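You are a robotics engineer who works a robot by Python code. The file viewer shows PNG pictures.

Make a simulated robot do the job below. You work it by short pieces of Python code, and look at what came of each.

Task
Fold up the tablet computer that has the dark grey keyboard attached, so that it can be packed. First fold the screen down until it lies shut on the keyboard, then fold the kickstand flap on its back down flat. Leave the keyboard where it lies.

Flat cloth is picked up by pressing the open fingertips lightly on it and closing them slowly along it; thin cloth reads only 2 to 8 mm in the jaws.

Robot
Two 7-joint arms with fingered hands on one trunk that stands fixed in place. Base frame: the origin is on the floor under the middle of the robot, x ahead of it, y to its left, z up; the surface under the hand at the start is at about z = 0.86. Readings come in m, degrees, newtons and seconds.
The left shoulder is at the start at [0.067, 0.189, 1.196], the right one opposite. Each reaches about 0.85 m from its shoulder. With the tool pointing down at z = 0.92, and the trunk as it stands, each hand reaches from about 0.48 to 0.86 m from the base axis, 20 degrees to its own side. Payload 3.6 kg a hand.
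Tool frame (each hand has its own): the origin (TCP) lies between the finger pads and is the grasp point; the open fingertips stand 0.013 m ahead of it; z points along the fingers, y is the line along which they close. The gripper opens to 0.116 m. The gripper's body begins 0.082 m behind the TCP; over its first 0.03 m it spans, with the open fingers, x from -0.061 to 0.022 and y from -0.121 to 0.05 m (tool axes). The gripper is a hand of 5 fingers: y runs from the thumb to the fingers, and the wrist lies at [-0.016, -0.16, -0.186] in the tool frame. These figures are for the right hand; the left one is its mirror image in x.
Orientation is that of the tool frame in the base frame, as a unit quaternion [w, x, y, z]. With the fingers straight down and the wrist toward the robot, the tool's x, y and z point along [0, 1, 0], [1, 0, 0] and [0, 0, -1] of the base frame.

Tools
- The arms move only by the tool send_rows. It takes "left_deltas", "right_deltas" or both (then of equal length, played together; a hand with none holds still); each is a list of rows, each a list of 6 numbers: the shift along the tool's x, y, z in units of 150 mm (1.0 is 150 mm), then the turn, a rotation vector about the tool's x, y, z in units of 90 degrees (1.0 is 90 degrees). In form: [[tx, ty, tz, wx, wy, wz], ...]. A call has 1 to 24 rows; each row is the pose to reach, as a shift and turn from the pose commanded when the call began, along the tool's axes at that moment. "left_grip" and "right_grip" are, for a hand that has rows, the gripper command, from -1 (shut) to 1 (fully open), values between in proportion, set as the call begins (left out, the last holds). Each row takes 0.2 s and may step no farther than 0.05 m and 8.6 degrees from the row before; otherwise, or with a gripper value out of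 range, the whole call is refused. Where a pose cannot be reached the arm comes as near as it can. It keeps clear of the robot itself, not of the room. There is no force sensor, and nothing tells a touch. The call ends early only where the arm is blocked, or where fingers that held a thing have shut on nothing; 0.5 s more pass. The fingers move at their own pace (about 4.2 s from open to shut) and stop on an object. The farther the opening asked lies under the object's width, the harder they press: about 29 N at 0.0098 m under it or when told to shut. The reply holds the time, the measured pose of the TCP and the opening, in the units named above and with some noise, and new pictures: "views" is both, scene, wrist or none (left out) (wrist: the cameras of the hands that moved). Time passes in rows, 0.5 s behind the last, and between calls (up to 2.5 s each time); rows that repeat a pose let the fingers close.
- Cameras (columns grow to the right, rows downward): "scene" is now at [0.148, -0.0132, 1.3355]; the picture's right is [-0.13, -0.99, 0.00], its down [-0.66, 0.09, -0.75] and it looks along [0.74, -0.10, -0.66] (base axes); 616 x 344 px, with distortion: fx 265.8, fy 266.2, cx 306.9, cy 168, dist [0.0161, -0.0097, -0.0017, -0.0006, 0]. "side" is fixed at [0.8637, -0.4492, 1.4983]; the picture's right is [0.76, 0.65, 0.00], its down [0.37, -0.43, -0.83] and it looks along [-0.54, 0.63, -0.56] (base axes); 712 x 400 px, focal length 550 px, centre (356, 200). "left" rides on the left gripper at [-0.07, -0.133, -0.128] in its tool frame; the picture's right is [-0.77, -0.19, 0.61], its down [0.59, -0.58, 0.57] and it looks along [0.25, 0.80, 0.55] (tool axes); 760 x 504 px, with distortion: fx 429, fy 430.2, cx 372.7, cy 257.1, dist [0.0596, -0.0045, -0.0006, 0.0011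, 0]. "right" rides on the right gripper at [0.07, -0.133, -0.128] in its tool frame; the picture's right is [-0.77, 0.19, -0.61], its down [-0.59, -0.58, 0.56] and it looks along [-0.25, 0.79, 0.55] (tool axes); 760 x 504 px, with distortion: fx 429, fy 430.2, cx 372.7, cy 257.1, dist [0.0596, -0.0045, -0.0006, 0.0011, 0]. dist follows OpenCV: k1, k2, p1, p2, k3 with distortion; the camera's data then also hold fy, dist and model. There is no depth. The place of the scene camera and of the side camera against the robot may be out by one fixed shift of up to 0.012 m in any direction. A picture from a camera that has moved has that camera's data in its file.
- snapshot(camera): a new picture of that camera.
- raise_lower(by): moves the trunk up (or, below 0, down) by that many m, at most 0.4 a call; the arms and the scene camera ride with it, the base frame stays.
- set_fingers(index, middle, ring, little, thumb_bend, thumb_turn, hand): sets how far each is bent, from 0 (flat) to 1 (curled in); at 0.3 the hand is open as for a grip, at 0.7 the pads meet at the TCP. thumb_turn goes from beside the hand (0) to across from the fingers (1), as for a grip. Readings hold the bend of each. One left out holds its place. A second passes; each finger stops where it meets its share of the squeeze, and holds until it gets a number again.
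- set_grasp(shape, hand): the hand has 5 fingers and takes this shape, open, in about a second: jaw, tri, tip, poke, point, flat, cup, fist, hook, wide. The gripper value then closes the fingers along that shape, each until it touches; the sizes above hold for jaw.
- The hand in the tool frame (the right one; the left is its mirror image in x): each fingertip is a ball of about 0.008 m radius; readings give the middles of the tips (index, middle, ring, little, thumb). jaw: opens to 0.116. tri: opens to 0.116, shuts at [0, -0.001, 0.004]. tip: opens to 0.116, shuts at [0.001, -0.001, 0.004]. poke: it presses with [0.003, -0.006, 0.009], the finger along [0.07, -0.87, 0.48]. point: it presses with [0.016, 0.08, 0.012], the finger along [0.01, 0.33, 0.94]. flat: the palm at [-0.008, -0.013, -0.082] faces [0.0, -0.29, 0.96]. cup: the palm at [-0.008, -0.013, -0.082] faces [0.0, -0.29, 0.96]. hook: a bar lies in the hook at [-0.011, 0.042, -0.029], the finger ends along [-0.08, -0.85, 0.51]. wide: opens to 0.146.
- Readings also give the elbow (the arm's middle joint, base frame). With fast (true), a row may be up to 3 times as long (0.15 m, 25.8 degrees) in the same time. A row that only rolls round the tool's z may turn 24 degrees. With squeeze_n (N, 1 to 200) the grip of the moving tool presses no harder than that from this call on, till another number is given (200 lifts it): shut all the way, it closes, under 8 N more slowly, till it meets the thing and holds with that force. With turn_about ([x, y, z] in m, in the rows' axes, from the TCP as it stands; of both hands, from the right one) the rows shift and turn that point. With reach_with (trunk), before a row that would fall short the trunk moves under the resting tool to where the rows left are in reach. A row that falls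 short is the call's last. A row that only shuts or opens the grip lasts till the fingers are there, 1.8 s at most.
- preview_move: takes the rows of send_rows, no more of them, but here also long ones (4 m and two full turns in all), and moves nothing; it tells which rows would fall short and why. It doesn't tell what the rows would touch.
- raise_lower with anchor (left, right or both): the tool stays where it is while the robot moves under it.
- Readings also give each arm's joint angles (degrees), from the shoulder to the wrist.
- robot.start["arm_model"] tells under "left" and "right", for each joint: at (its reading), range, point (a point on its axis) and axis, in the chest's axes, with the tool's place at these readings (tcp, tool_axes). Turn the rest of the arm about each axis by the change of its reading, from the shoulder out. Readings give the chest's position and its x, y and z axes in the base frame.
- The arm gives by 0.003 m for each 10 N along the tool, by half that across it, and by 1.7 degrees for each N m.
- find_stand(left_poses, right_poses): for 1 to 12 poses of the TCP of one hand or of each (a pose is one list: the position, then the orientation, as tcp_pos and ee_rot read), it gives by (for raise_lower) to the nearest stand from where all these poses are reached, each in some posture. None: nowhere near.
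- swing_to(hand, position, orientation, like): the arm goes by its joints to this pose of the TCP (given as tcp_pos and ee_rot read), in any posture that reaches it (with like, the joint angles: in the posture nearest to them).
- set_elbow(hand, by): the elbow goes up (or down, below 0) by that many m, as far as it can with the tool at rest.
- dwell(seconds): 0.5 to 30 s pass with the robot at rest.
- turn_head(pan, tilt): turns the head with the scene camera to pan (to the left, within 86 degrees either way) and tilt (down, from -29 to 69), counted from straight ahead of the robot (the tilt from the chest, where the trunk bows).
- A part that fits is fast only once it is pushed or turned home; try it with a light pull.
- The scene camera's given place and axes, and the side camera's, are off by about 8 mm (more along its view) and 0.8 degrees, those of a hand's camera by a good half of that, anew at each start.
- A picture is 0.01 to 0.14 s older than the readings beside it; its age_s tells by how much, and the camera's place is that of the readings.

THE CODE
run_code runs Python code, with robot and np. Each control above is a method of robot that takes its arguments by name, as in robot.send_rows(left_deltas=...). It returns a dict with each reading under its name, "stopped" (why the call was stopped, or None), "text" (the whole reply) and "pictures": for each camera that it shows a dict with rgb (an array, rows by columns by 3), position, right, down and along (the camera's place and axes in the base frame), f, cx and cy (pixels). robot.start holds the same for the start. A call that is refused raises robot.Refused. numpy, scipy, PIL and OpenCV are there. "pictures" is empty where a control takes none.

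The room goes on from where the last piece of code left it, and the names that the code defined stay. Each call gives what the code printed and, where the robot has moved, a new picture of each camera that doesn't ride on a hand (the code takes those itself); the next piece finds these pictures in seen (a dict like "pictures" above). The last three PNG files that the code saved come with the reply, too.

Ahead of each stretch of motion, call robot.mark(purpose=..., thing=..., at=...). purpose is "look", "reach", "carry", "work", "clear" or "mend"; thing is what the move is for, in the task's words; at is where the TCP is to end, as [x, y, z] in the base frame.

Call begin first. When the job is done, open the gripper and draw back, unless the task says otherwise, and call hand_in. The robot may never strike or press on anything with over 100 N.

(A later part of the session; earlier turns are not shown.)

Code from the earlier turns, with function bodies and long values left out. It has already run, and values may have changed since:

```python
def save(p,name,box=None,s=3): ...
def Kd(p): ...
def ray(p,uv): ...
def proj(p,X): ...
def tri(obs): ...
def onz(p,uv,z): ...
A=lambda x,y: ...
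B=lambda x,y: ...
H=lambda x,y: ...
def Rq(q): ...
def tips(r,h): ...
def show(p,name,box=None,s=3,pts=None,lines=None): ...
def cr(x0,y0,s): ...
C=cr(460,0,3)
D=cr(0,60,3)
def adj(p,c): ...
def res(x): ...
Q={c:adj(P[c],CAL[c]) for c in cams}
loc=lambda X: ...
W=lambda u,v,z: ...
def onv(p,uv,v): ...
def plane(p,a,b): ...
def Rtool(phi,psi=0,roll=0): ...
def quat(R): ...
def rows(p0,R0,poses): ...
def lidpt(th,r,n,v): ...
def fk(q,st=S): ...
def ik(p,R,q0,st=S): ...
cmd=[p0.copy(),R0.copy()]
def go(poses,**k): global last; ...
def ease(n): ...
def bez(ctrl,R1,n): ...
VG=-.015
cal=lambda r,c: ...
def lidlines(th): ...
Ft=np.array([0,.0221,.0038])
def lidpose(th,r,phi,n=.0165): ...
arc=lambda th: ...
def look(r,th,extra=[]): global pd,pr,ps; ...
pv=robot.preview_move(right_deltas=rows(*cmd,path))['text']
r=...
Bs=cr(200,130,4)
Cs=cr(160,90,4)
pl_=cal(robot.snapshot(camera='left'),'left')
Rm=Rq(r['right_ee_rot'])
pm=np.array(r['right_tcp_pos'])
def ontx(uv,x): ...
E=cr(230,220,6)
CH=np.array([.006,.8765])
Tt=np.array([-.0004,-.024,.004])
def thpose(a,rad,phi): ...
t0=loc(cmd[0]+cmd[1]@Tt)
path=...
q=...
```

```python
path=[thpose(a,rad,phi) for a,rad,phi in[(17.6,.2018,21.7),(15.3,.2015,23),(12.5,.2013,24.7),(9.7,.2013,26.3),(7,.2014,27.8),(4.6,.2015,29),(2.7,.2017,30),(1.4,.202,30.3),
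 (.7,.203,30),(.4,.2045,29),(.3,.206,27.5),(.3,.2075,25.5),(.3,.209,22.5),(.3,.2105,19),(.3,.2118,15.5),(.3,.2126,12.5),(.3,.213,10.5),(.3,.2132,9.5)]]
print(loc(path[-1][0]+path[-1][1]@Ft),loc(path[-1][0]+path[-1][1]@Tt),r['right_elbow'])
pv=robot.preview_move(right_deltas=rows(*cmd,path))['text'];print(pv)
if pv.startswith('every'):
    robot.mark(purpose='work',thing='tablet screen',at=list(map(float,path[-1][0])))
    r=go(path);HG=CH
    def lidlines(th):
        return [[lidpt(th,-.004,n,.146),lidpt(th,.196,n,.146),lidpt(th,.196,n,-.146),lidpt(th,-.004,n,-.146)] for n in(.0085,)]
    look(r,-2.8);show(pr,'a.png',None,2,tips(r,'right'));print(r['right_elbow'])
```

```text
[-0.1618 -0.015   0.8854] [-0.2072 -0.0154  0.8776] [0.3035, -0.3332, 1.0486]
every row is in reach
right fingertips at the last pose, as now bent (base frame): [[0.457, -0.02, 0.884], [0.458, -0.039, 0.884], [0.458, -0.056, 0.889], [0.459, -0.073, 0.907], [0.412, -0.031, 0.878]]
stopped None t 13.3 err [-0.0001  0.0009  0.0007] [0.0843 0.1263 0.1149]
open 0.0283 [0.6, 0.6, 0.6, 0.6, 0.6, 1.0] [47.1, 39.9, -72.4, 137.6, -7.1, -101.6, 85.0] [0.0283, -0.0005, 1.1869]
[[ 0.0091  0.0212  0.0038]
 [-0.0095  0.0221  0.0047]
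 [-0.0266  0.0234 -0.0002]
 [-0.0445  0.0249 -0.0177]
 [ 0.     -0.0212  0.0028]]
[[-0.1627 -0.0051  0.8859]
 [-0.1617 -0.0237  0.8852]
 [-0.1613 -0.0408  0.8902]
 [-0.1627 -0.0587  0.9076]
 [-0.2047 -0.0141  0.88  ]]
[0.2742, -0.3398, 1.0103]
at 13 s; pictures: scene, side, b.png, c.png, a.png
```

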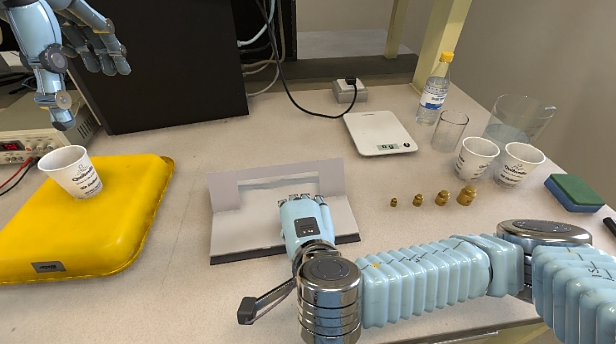

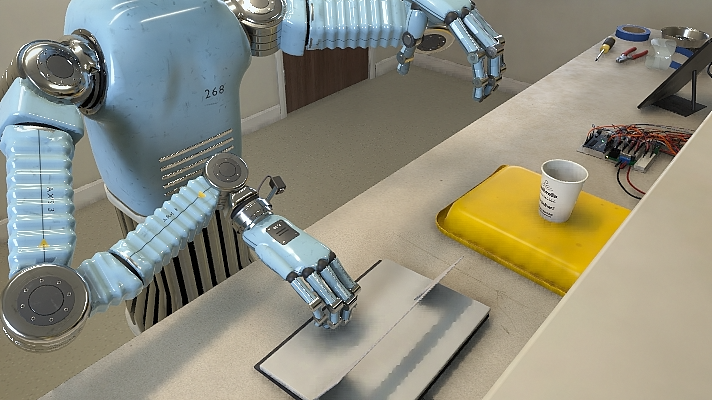

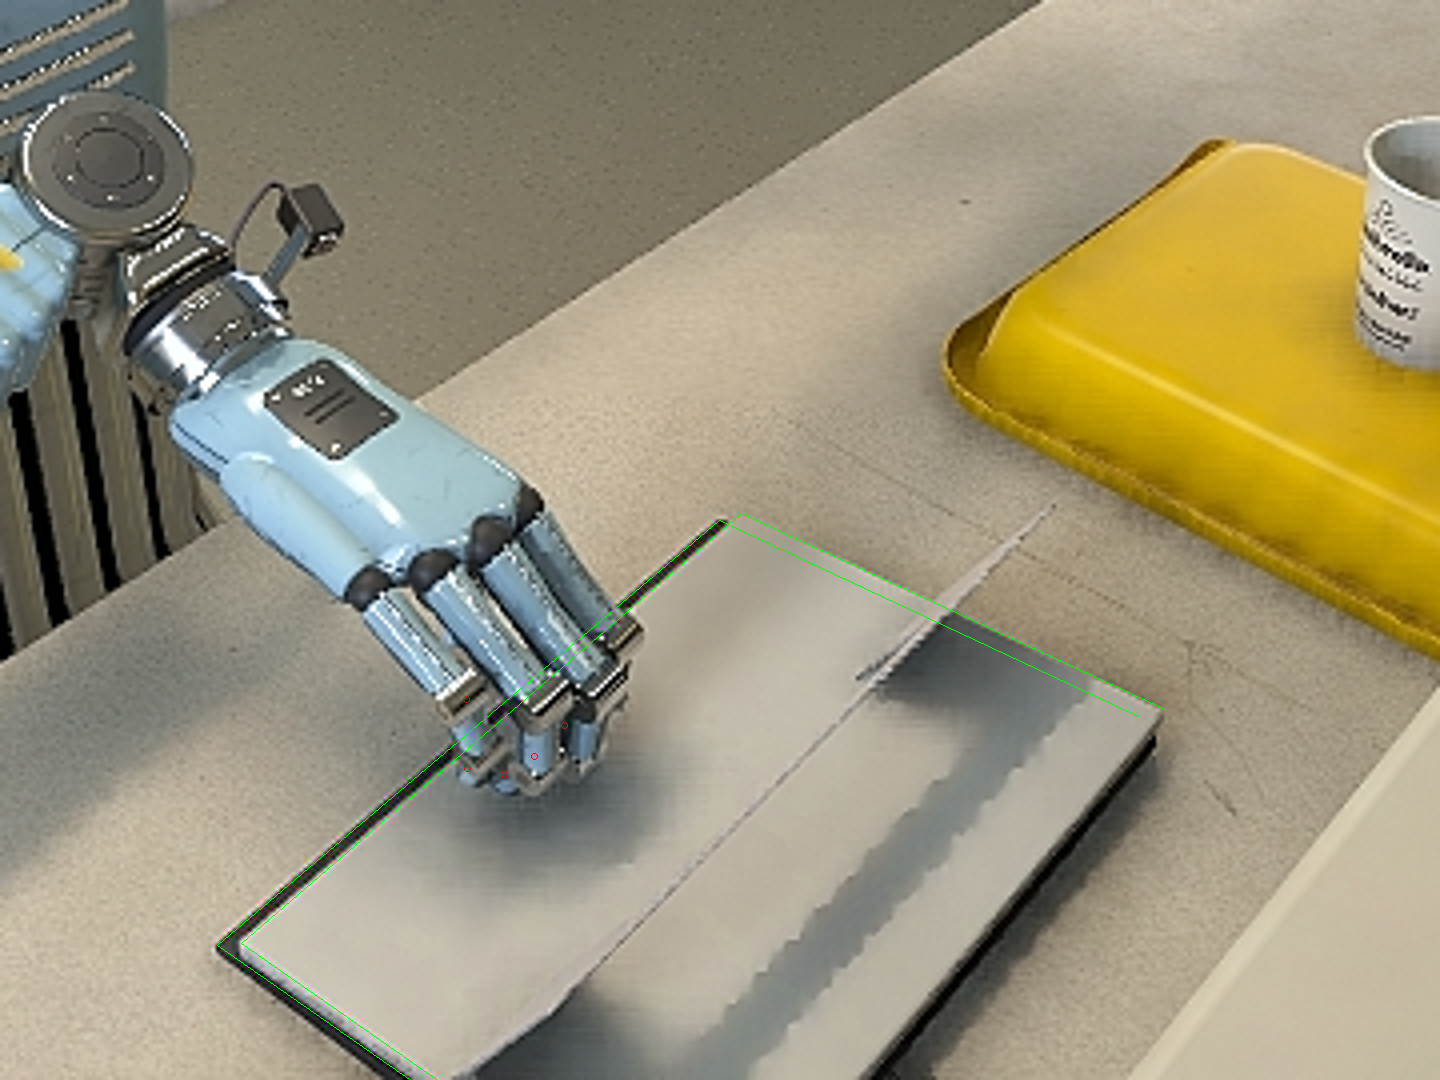

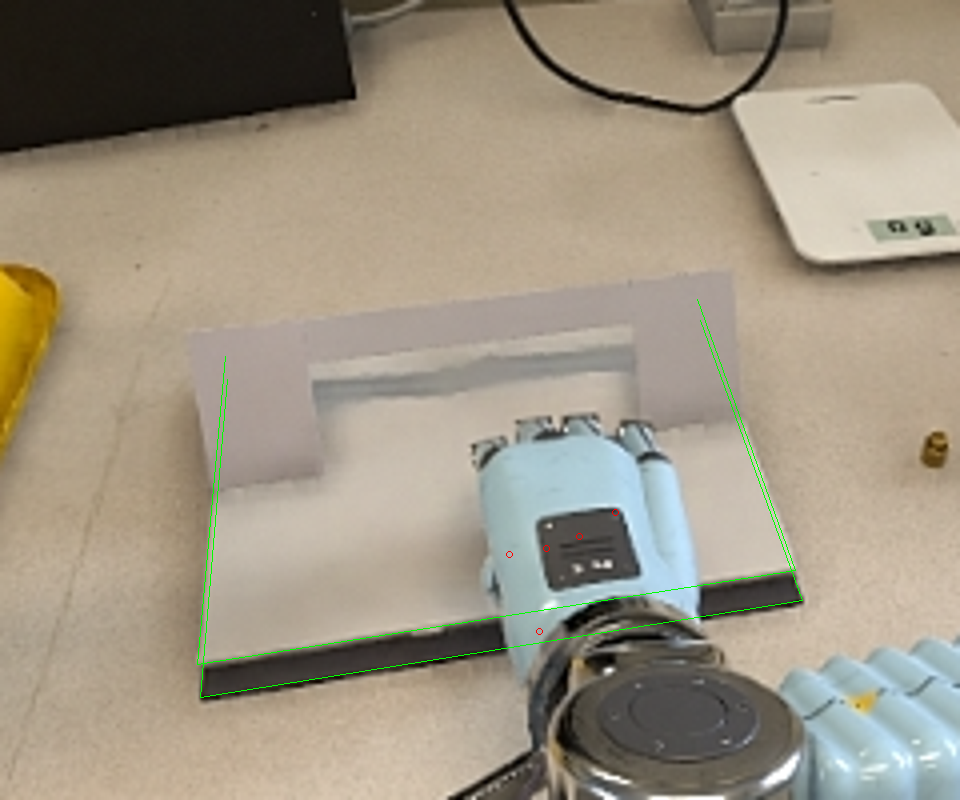

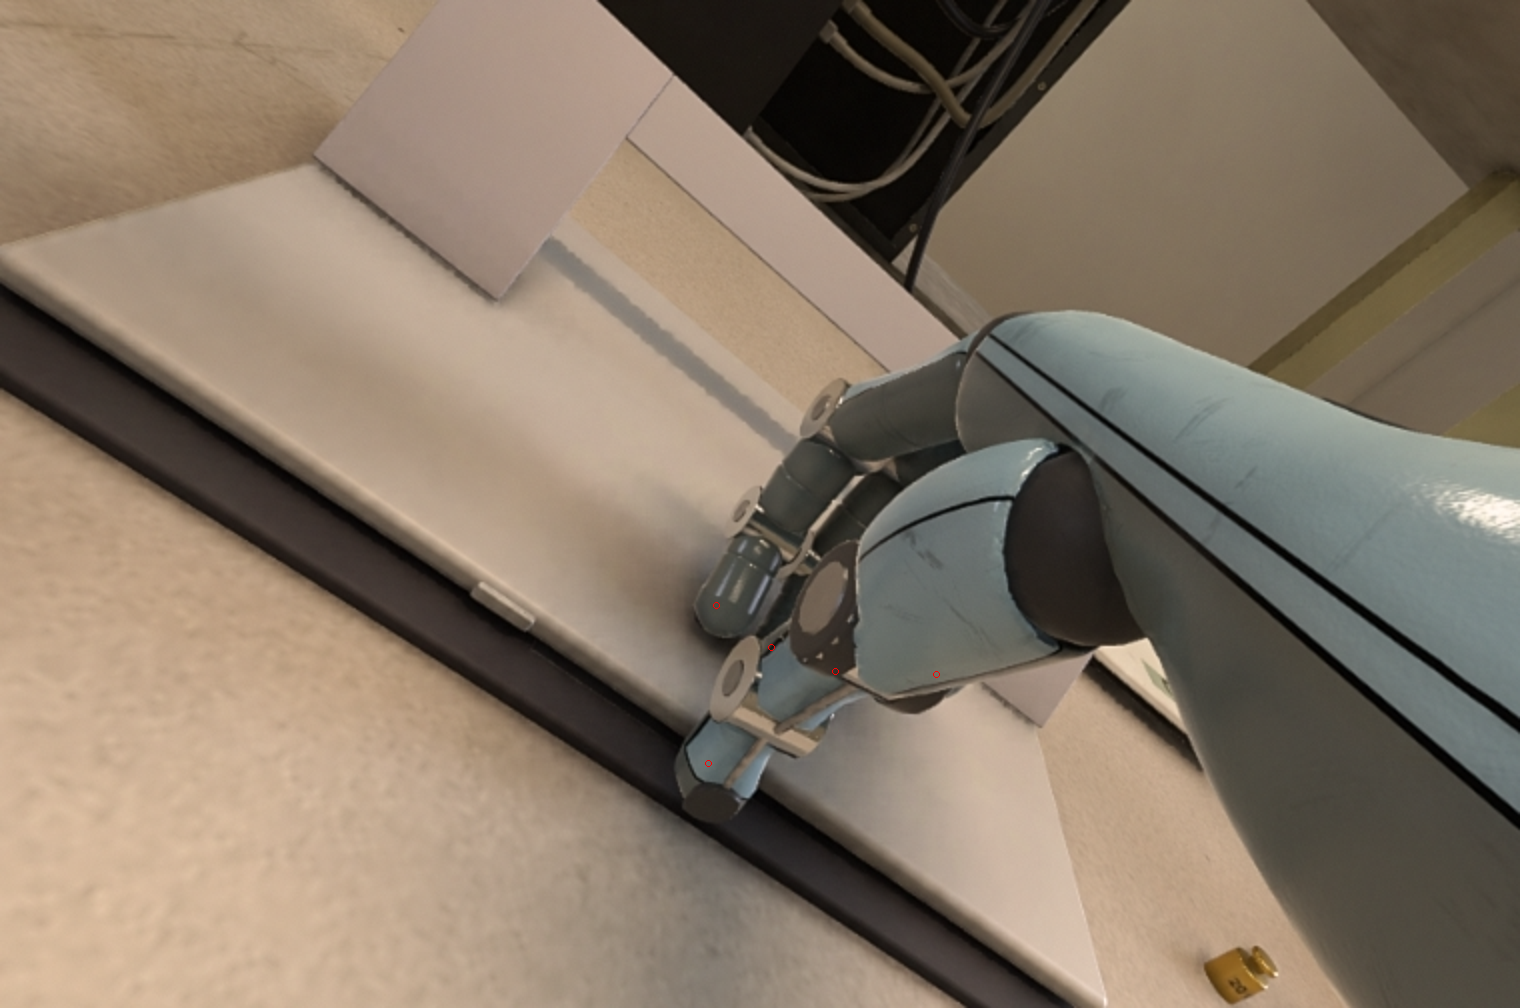

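```python
M={}
for n,o in dict(footL=[(pd,Bs(1055,505)),(ps,Cs(188,331))],footR=[(pd,Bs(550,1015)),(ps,Cs(733,269))],seam=[(pr,H(673,75)),(ps,Cs(305,320))],
 hin=[(pr,H(497,298)),(pd,Bs(857,679)),(ps,Cs(324,473))],cross=[(pr,H(627,136)),(ps,Cs(310,364))],btn=[(pr,H(503,606)),(ps,Cs(429,631))]).items():
    X,e=tri(o);M[n]=loc(X);print(n,loc(X),e)
KH=M['hin'][[0,2]];ft=((M['footL']+M['footR']+M['seam'])/3)[[0,2]]
A0=np.degrees(np.arctan2(*(ft-KH)[::-1]));print(KH,np.linalg.norm(ft-KH),A0)
Fo=np.array([0,.0662,.0045]);VK=-.006
def flappt(a,s,n,v):
    t=np.radians(a);x=KH+s*np.array([np.cos(t),np.sin(t)])+n*np.array([-np.sin(t),np.cos(t)]);return W(x[0],v,x[1])
def flappose(a,n=.008):
    R=Rtool(np.interp(a,[-3,20,40,61],[-2,9,16,19]));s=np.interp(a,[-3,61],[.071,.080]);return (flappt(a,s,n,VK)-R@Fo,R)
for a in(A0,50,40,30,20,10,-2.8):
    p,R=flappose(a);print(round(a),loc(p+R@Fo),loc(p+R@np.array([0,-.067,.004])))
pe,Re=flappose(A0,.018)
path=bez([cmd[0]+np.array([0,0,.04]),pe],Re,13)
pv=robot.preview_move(right_deltas=rows(*cmd,path+[flappose(a) for a in(A0,50,40,30,20,10,-2.8)]))['text'];print(pv)
flaplines=lambda a:[[flappt(a,0,0,.146),flappt(a,.086,0,.146),flappt(a,.086,0,-.146),flappt(a,0,0,-.146)]]
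if pv.startswith('every') and 55<A0<65:
    robot.mark(purpose='reach',thing='kickstand flap',at=list(map(float,pe)))
    r=go(path,right_grip=1);look(r,-2.8,flaplines(A0))
```

```text
footL [-0.0472  0.1442  0.9577] [0.0002, 0.0002]
footR [-0.048  -0.1472  0.9565] [0.0006, 0.0006]
seam [-0.0476  0.0849  0.9561] [0.0004, 0.0004]
hin [-0.0916  0.0863  0.8837] [0.0013, 0.0004, 0.001]
cross [-0.0605  0.0851  0.9364] [0.0008, 0.0008]
btn [-0.1898  0.038   0.8717] [0.0004, 0.0004]
[-0.0916  0.8837] 0.08524754020890646 58.905638922417374
59 [-0.0573 -0.006   0.9561] [-0.1836 -0.006   0.9139]
50 [-0.0473 -0.006   0.949 ] [-0.1746 -0.006   0.9096]
40 [-0.0377 -0.006   0.9394] [-0.1659 -0.006   0.9032]
30 [-0.0301 -0.006   0.9285] [-0.1603 -0.006   0.9001]
20 [-0.0246 -0.006   0.9166] [-0.1562 -0.006   0.8963]
10 [-0.0213 -0.006   0.9043] [-0.1542 -0.006   0.895 ]
-3 [-0.0203 -0.006   0.8883] [-0.1534 -0.006   0.8932]
every row is in reach
right fingertips at the last pose, as now bent (base frame): [[0.554, -0.007, 0.89], [0.554, -0.026, 0.889], [0.556, -0.043, 0.894], [0.56, -0.06, 0.911], [0.51, -0.018, 0.893]]
stopped None t 16.4 err [ 0.0007 -0.0007 -0.0016] [ 0.1532 -0.2062 -0.032 ]
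open 0.1161 [0.3, 0.3, 0.3, 0.3, 0.3, 0.98] [53.2, 39.6, -69.1, 134.5, -8.7, -99.7, 83.2] [0.0284, -0.0003, 1.1875]
[[ 0.0095  0.0659  0.005 ]
 [-0.0106  0.065   0.0047]
 [-0.0284  0.0672  0.0001]
 [-0.0441  0.0661 -0.0199]
 [ 0.0001 -0.065   0.0042]]
[[-0.0653  0.0028  0.9589]
 [-0.0662 -0.0173  0.959 ]
 [-0.0656 -0.0351  0.9641]
 [-0.073  -0.0507  0.9828]
 [-0.1896 -0.0067  0.918 ]]
at 16 s; pictures: scene, side, a.png, b.png, c.png
```

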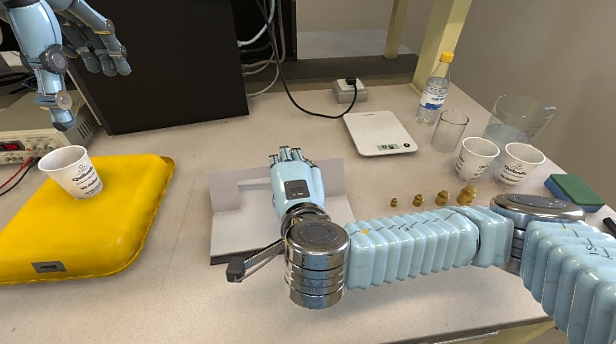

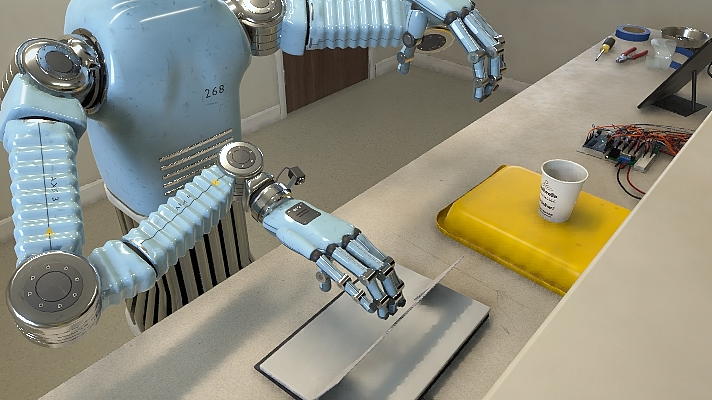

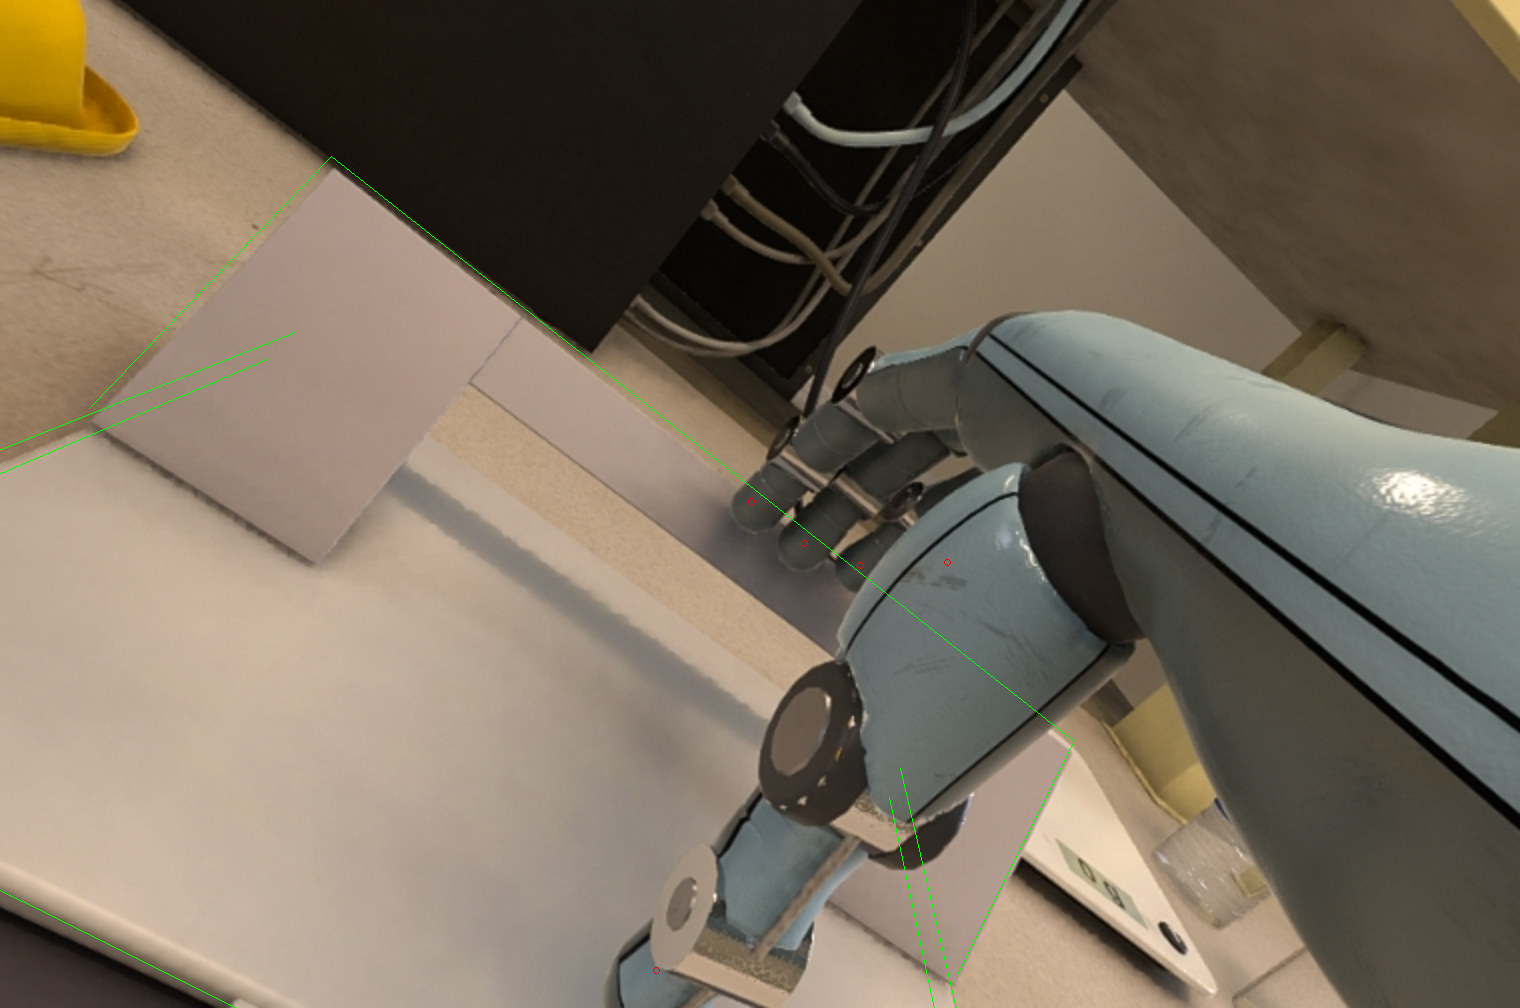

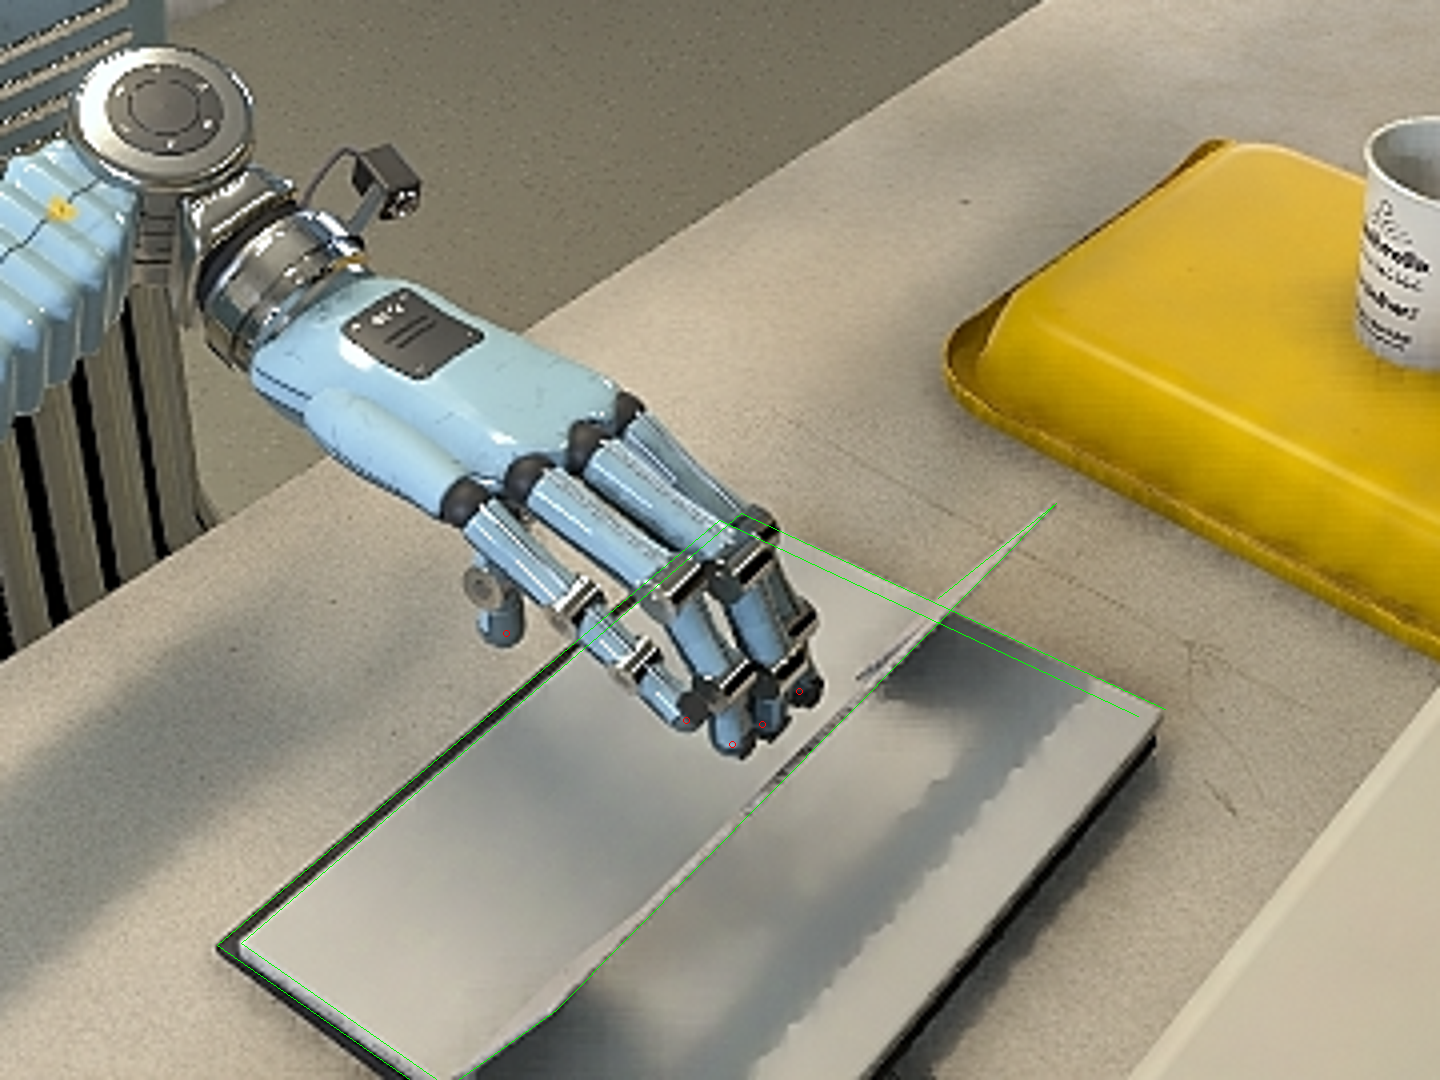

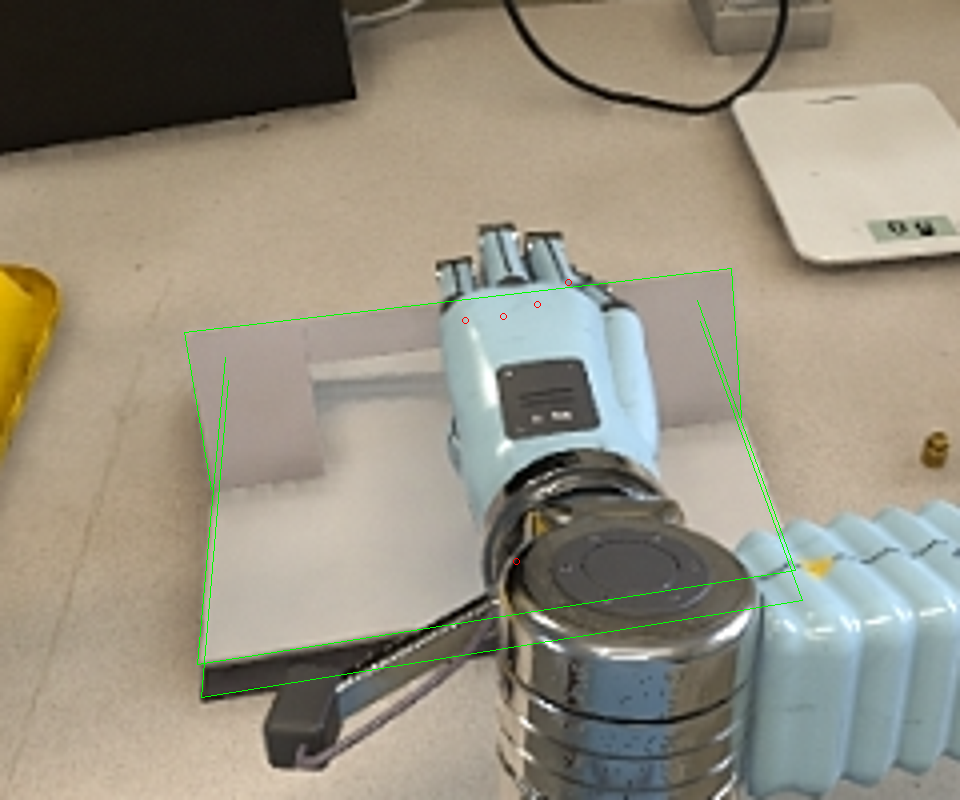

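```python
def flappose(a,n=.008):
    R=Rtool(np.interp(a,[0,20,40,61],[-1,8.5,16,19]));s=np.interp(a,[0,61],[.071,.079]);return (flappt(a,s,n,VK)-R@Fo,R)
path=[flappose(A0,.014),flappose(A0,.009)]+[flappose(a) for a in(56,52,47.5,43,39,36)]
robot.mark(purpose='work',thing='kickstand flap',at=list(map(float,flappose(1)[0])))
r=go(path);look(r,-2.8,flaplines(36))
```

```text
stopped None t 18.3 err [-0.0006  0.001   0.0013] [-0.5292 -0.1991 -0.1769]
open 0.116 [0.3, 0.3, 0.3, 0.3, 0.3, 0.98] [54.4, 39.7, -67.3, 127.4, -2.9, -93.2, 83.1] [0.0281, -0.0004, 1.1868]
[[ 0.0079  0.066   0.0046]
 [-0.0091  0.0662  0.0042]
 [-0.0284  0.0672  0.0001]
 [-0.0441  0.0661 -0.0199]
 [ 0.0001 -0.065   0.0042]]
[[-0.0359  0.0031  0.9364]
 [-0.0358 -0.0139  0.9369]
 [-0.0359 -0.0332  0.9412]
 [-0.0421 -0.0488  0.9603]
 [-0.1625 -0.0051  0.9029]]
at 18 s; pictures: scene, side, a.png, b.png, c.png
```

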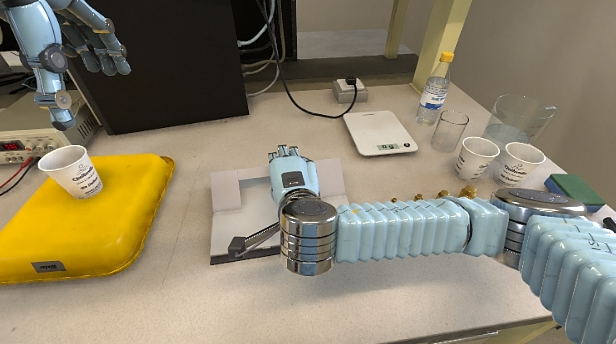

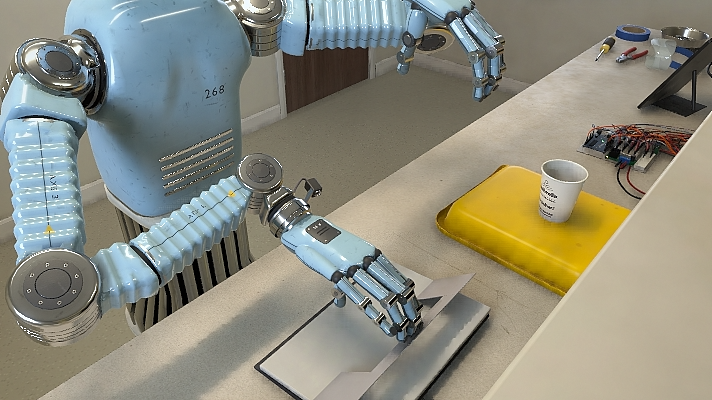

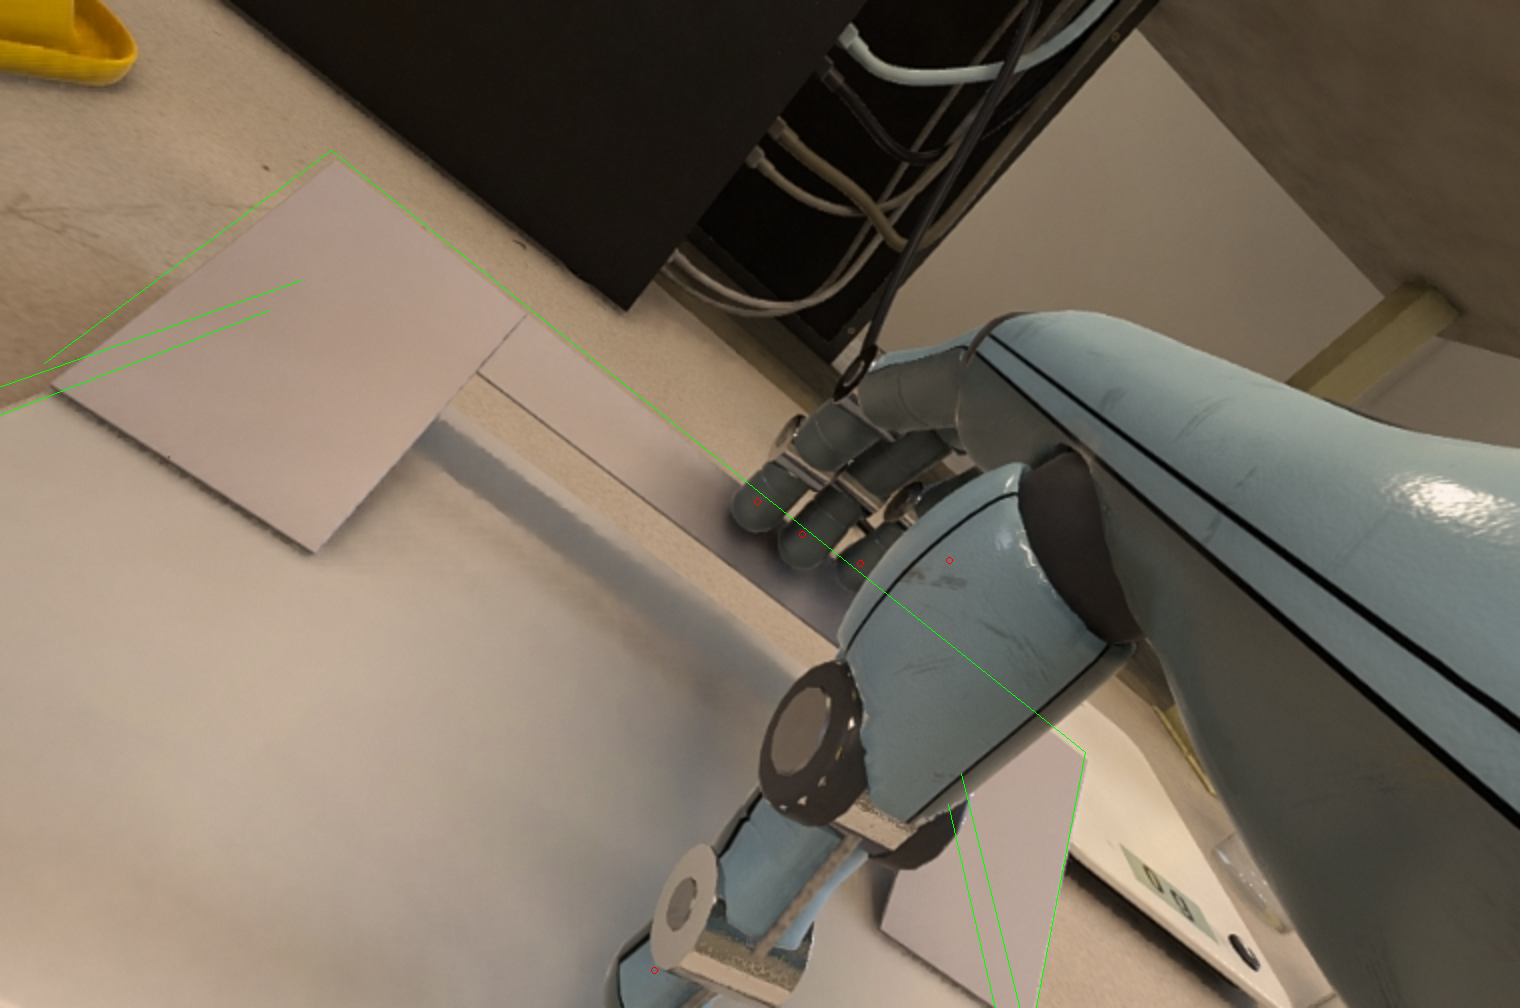

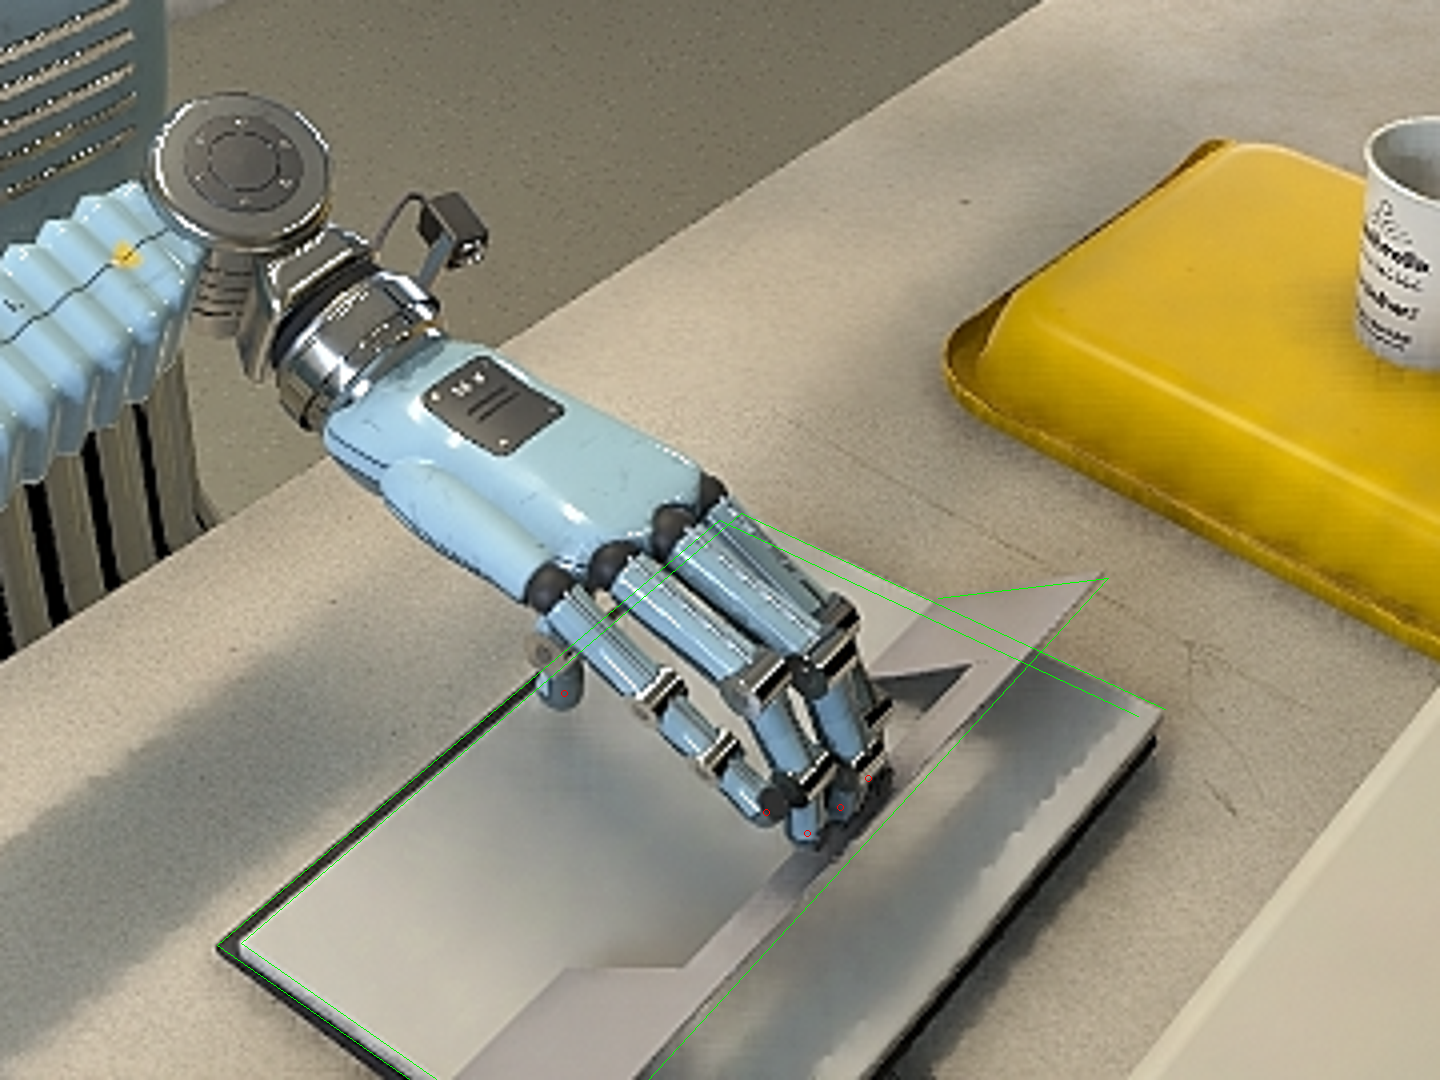

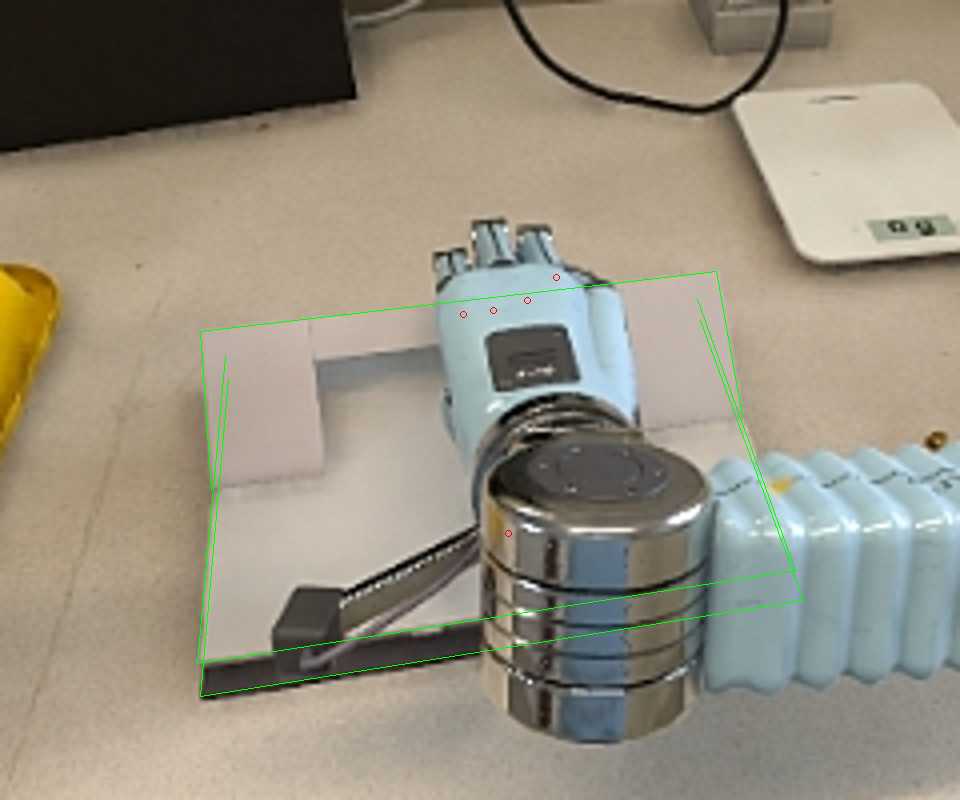

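```python
path=[flappose(a) for a in(33.5,29,24,19,14,9.5,6,3,1,-.5)]
pv=robot.preview_move(right_deltas=rows(*cmd,path))['text'];print(pv)
if pv.startswith('every'):
    r=go(path);look(r,-2.8,flaplines(2.8))
    show(pr,'a.png',None,2);show(pd,'b.png',(330,240,520,400),7)
```

```text
every row is in reach
right fingertips at the last pose, as now bent (base frame): [[0.597, -0.006, 0.891], [0.598, -0.024, 0.891], [0.6, -0.042, 0.895], [0.6, -0.058, 0.916], [0.466, -0.019, 0.894]]
stopped None t 20.8 err [ 0.0016 -0.0001  0.0035] [-0.8347 -0.1599 -0.1295]
open 0.1161 [0.3, 0.3, 0.3, 0.3, 0.3, 0.98] [57.3, 38.5, -60.2, 118.1, 18.0, -89.5, 76.7] [0.0283, -0.0003, 1.1868]
[[ 0.0079  0.066   0.0046]
 [-0.0104  0.0677  0.0036]
 [-0.0284  0.0672  0.0001]
 [-0.0441  0.0661 -0.0199]
 [ 0.0001 -0.065   0.0042]]
[[-0.0191  0.0018  0.8955]
 [-0.0174 -0.0165  0.8965]
 [-0.0178 -0.0344  0.9001]
 [-0.0188 -0.0501  0.9201]
 [-0.1501 -0.0063  0.8963]]
at 21 s; pictures: scene, side, c.png, a.png, b.png
```

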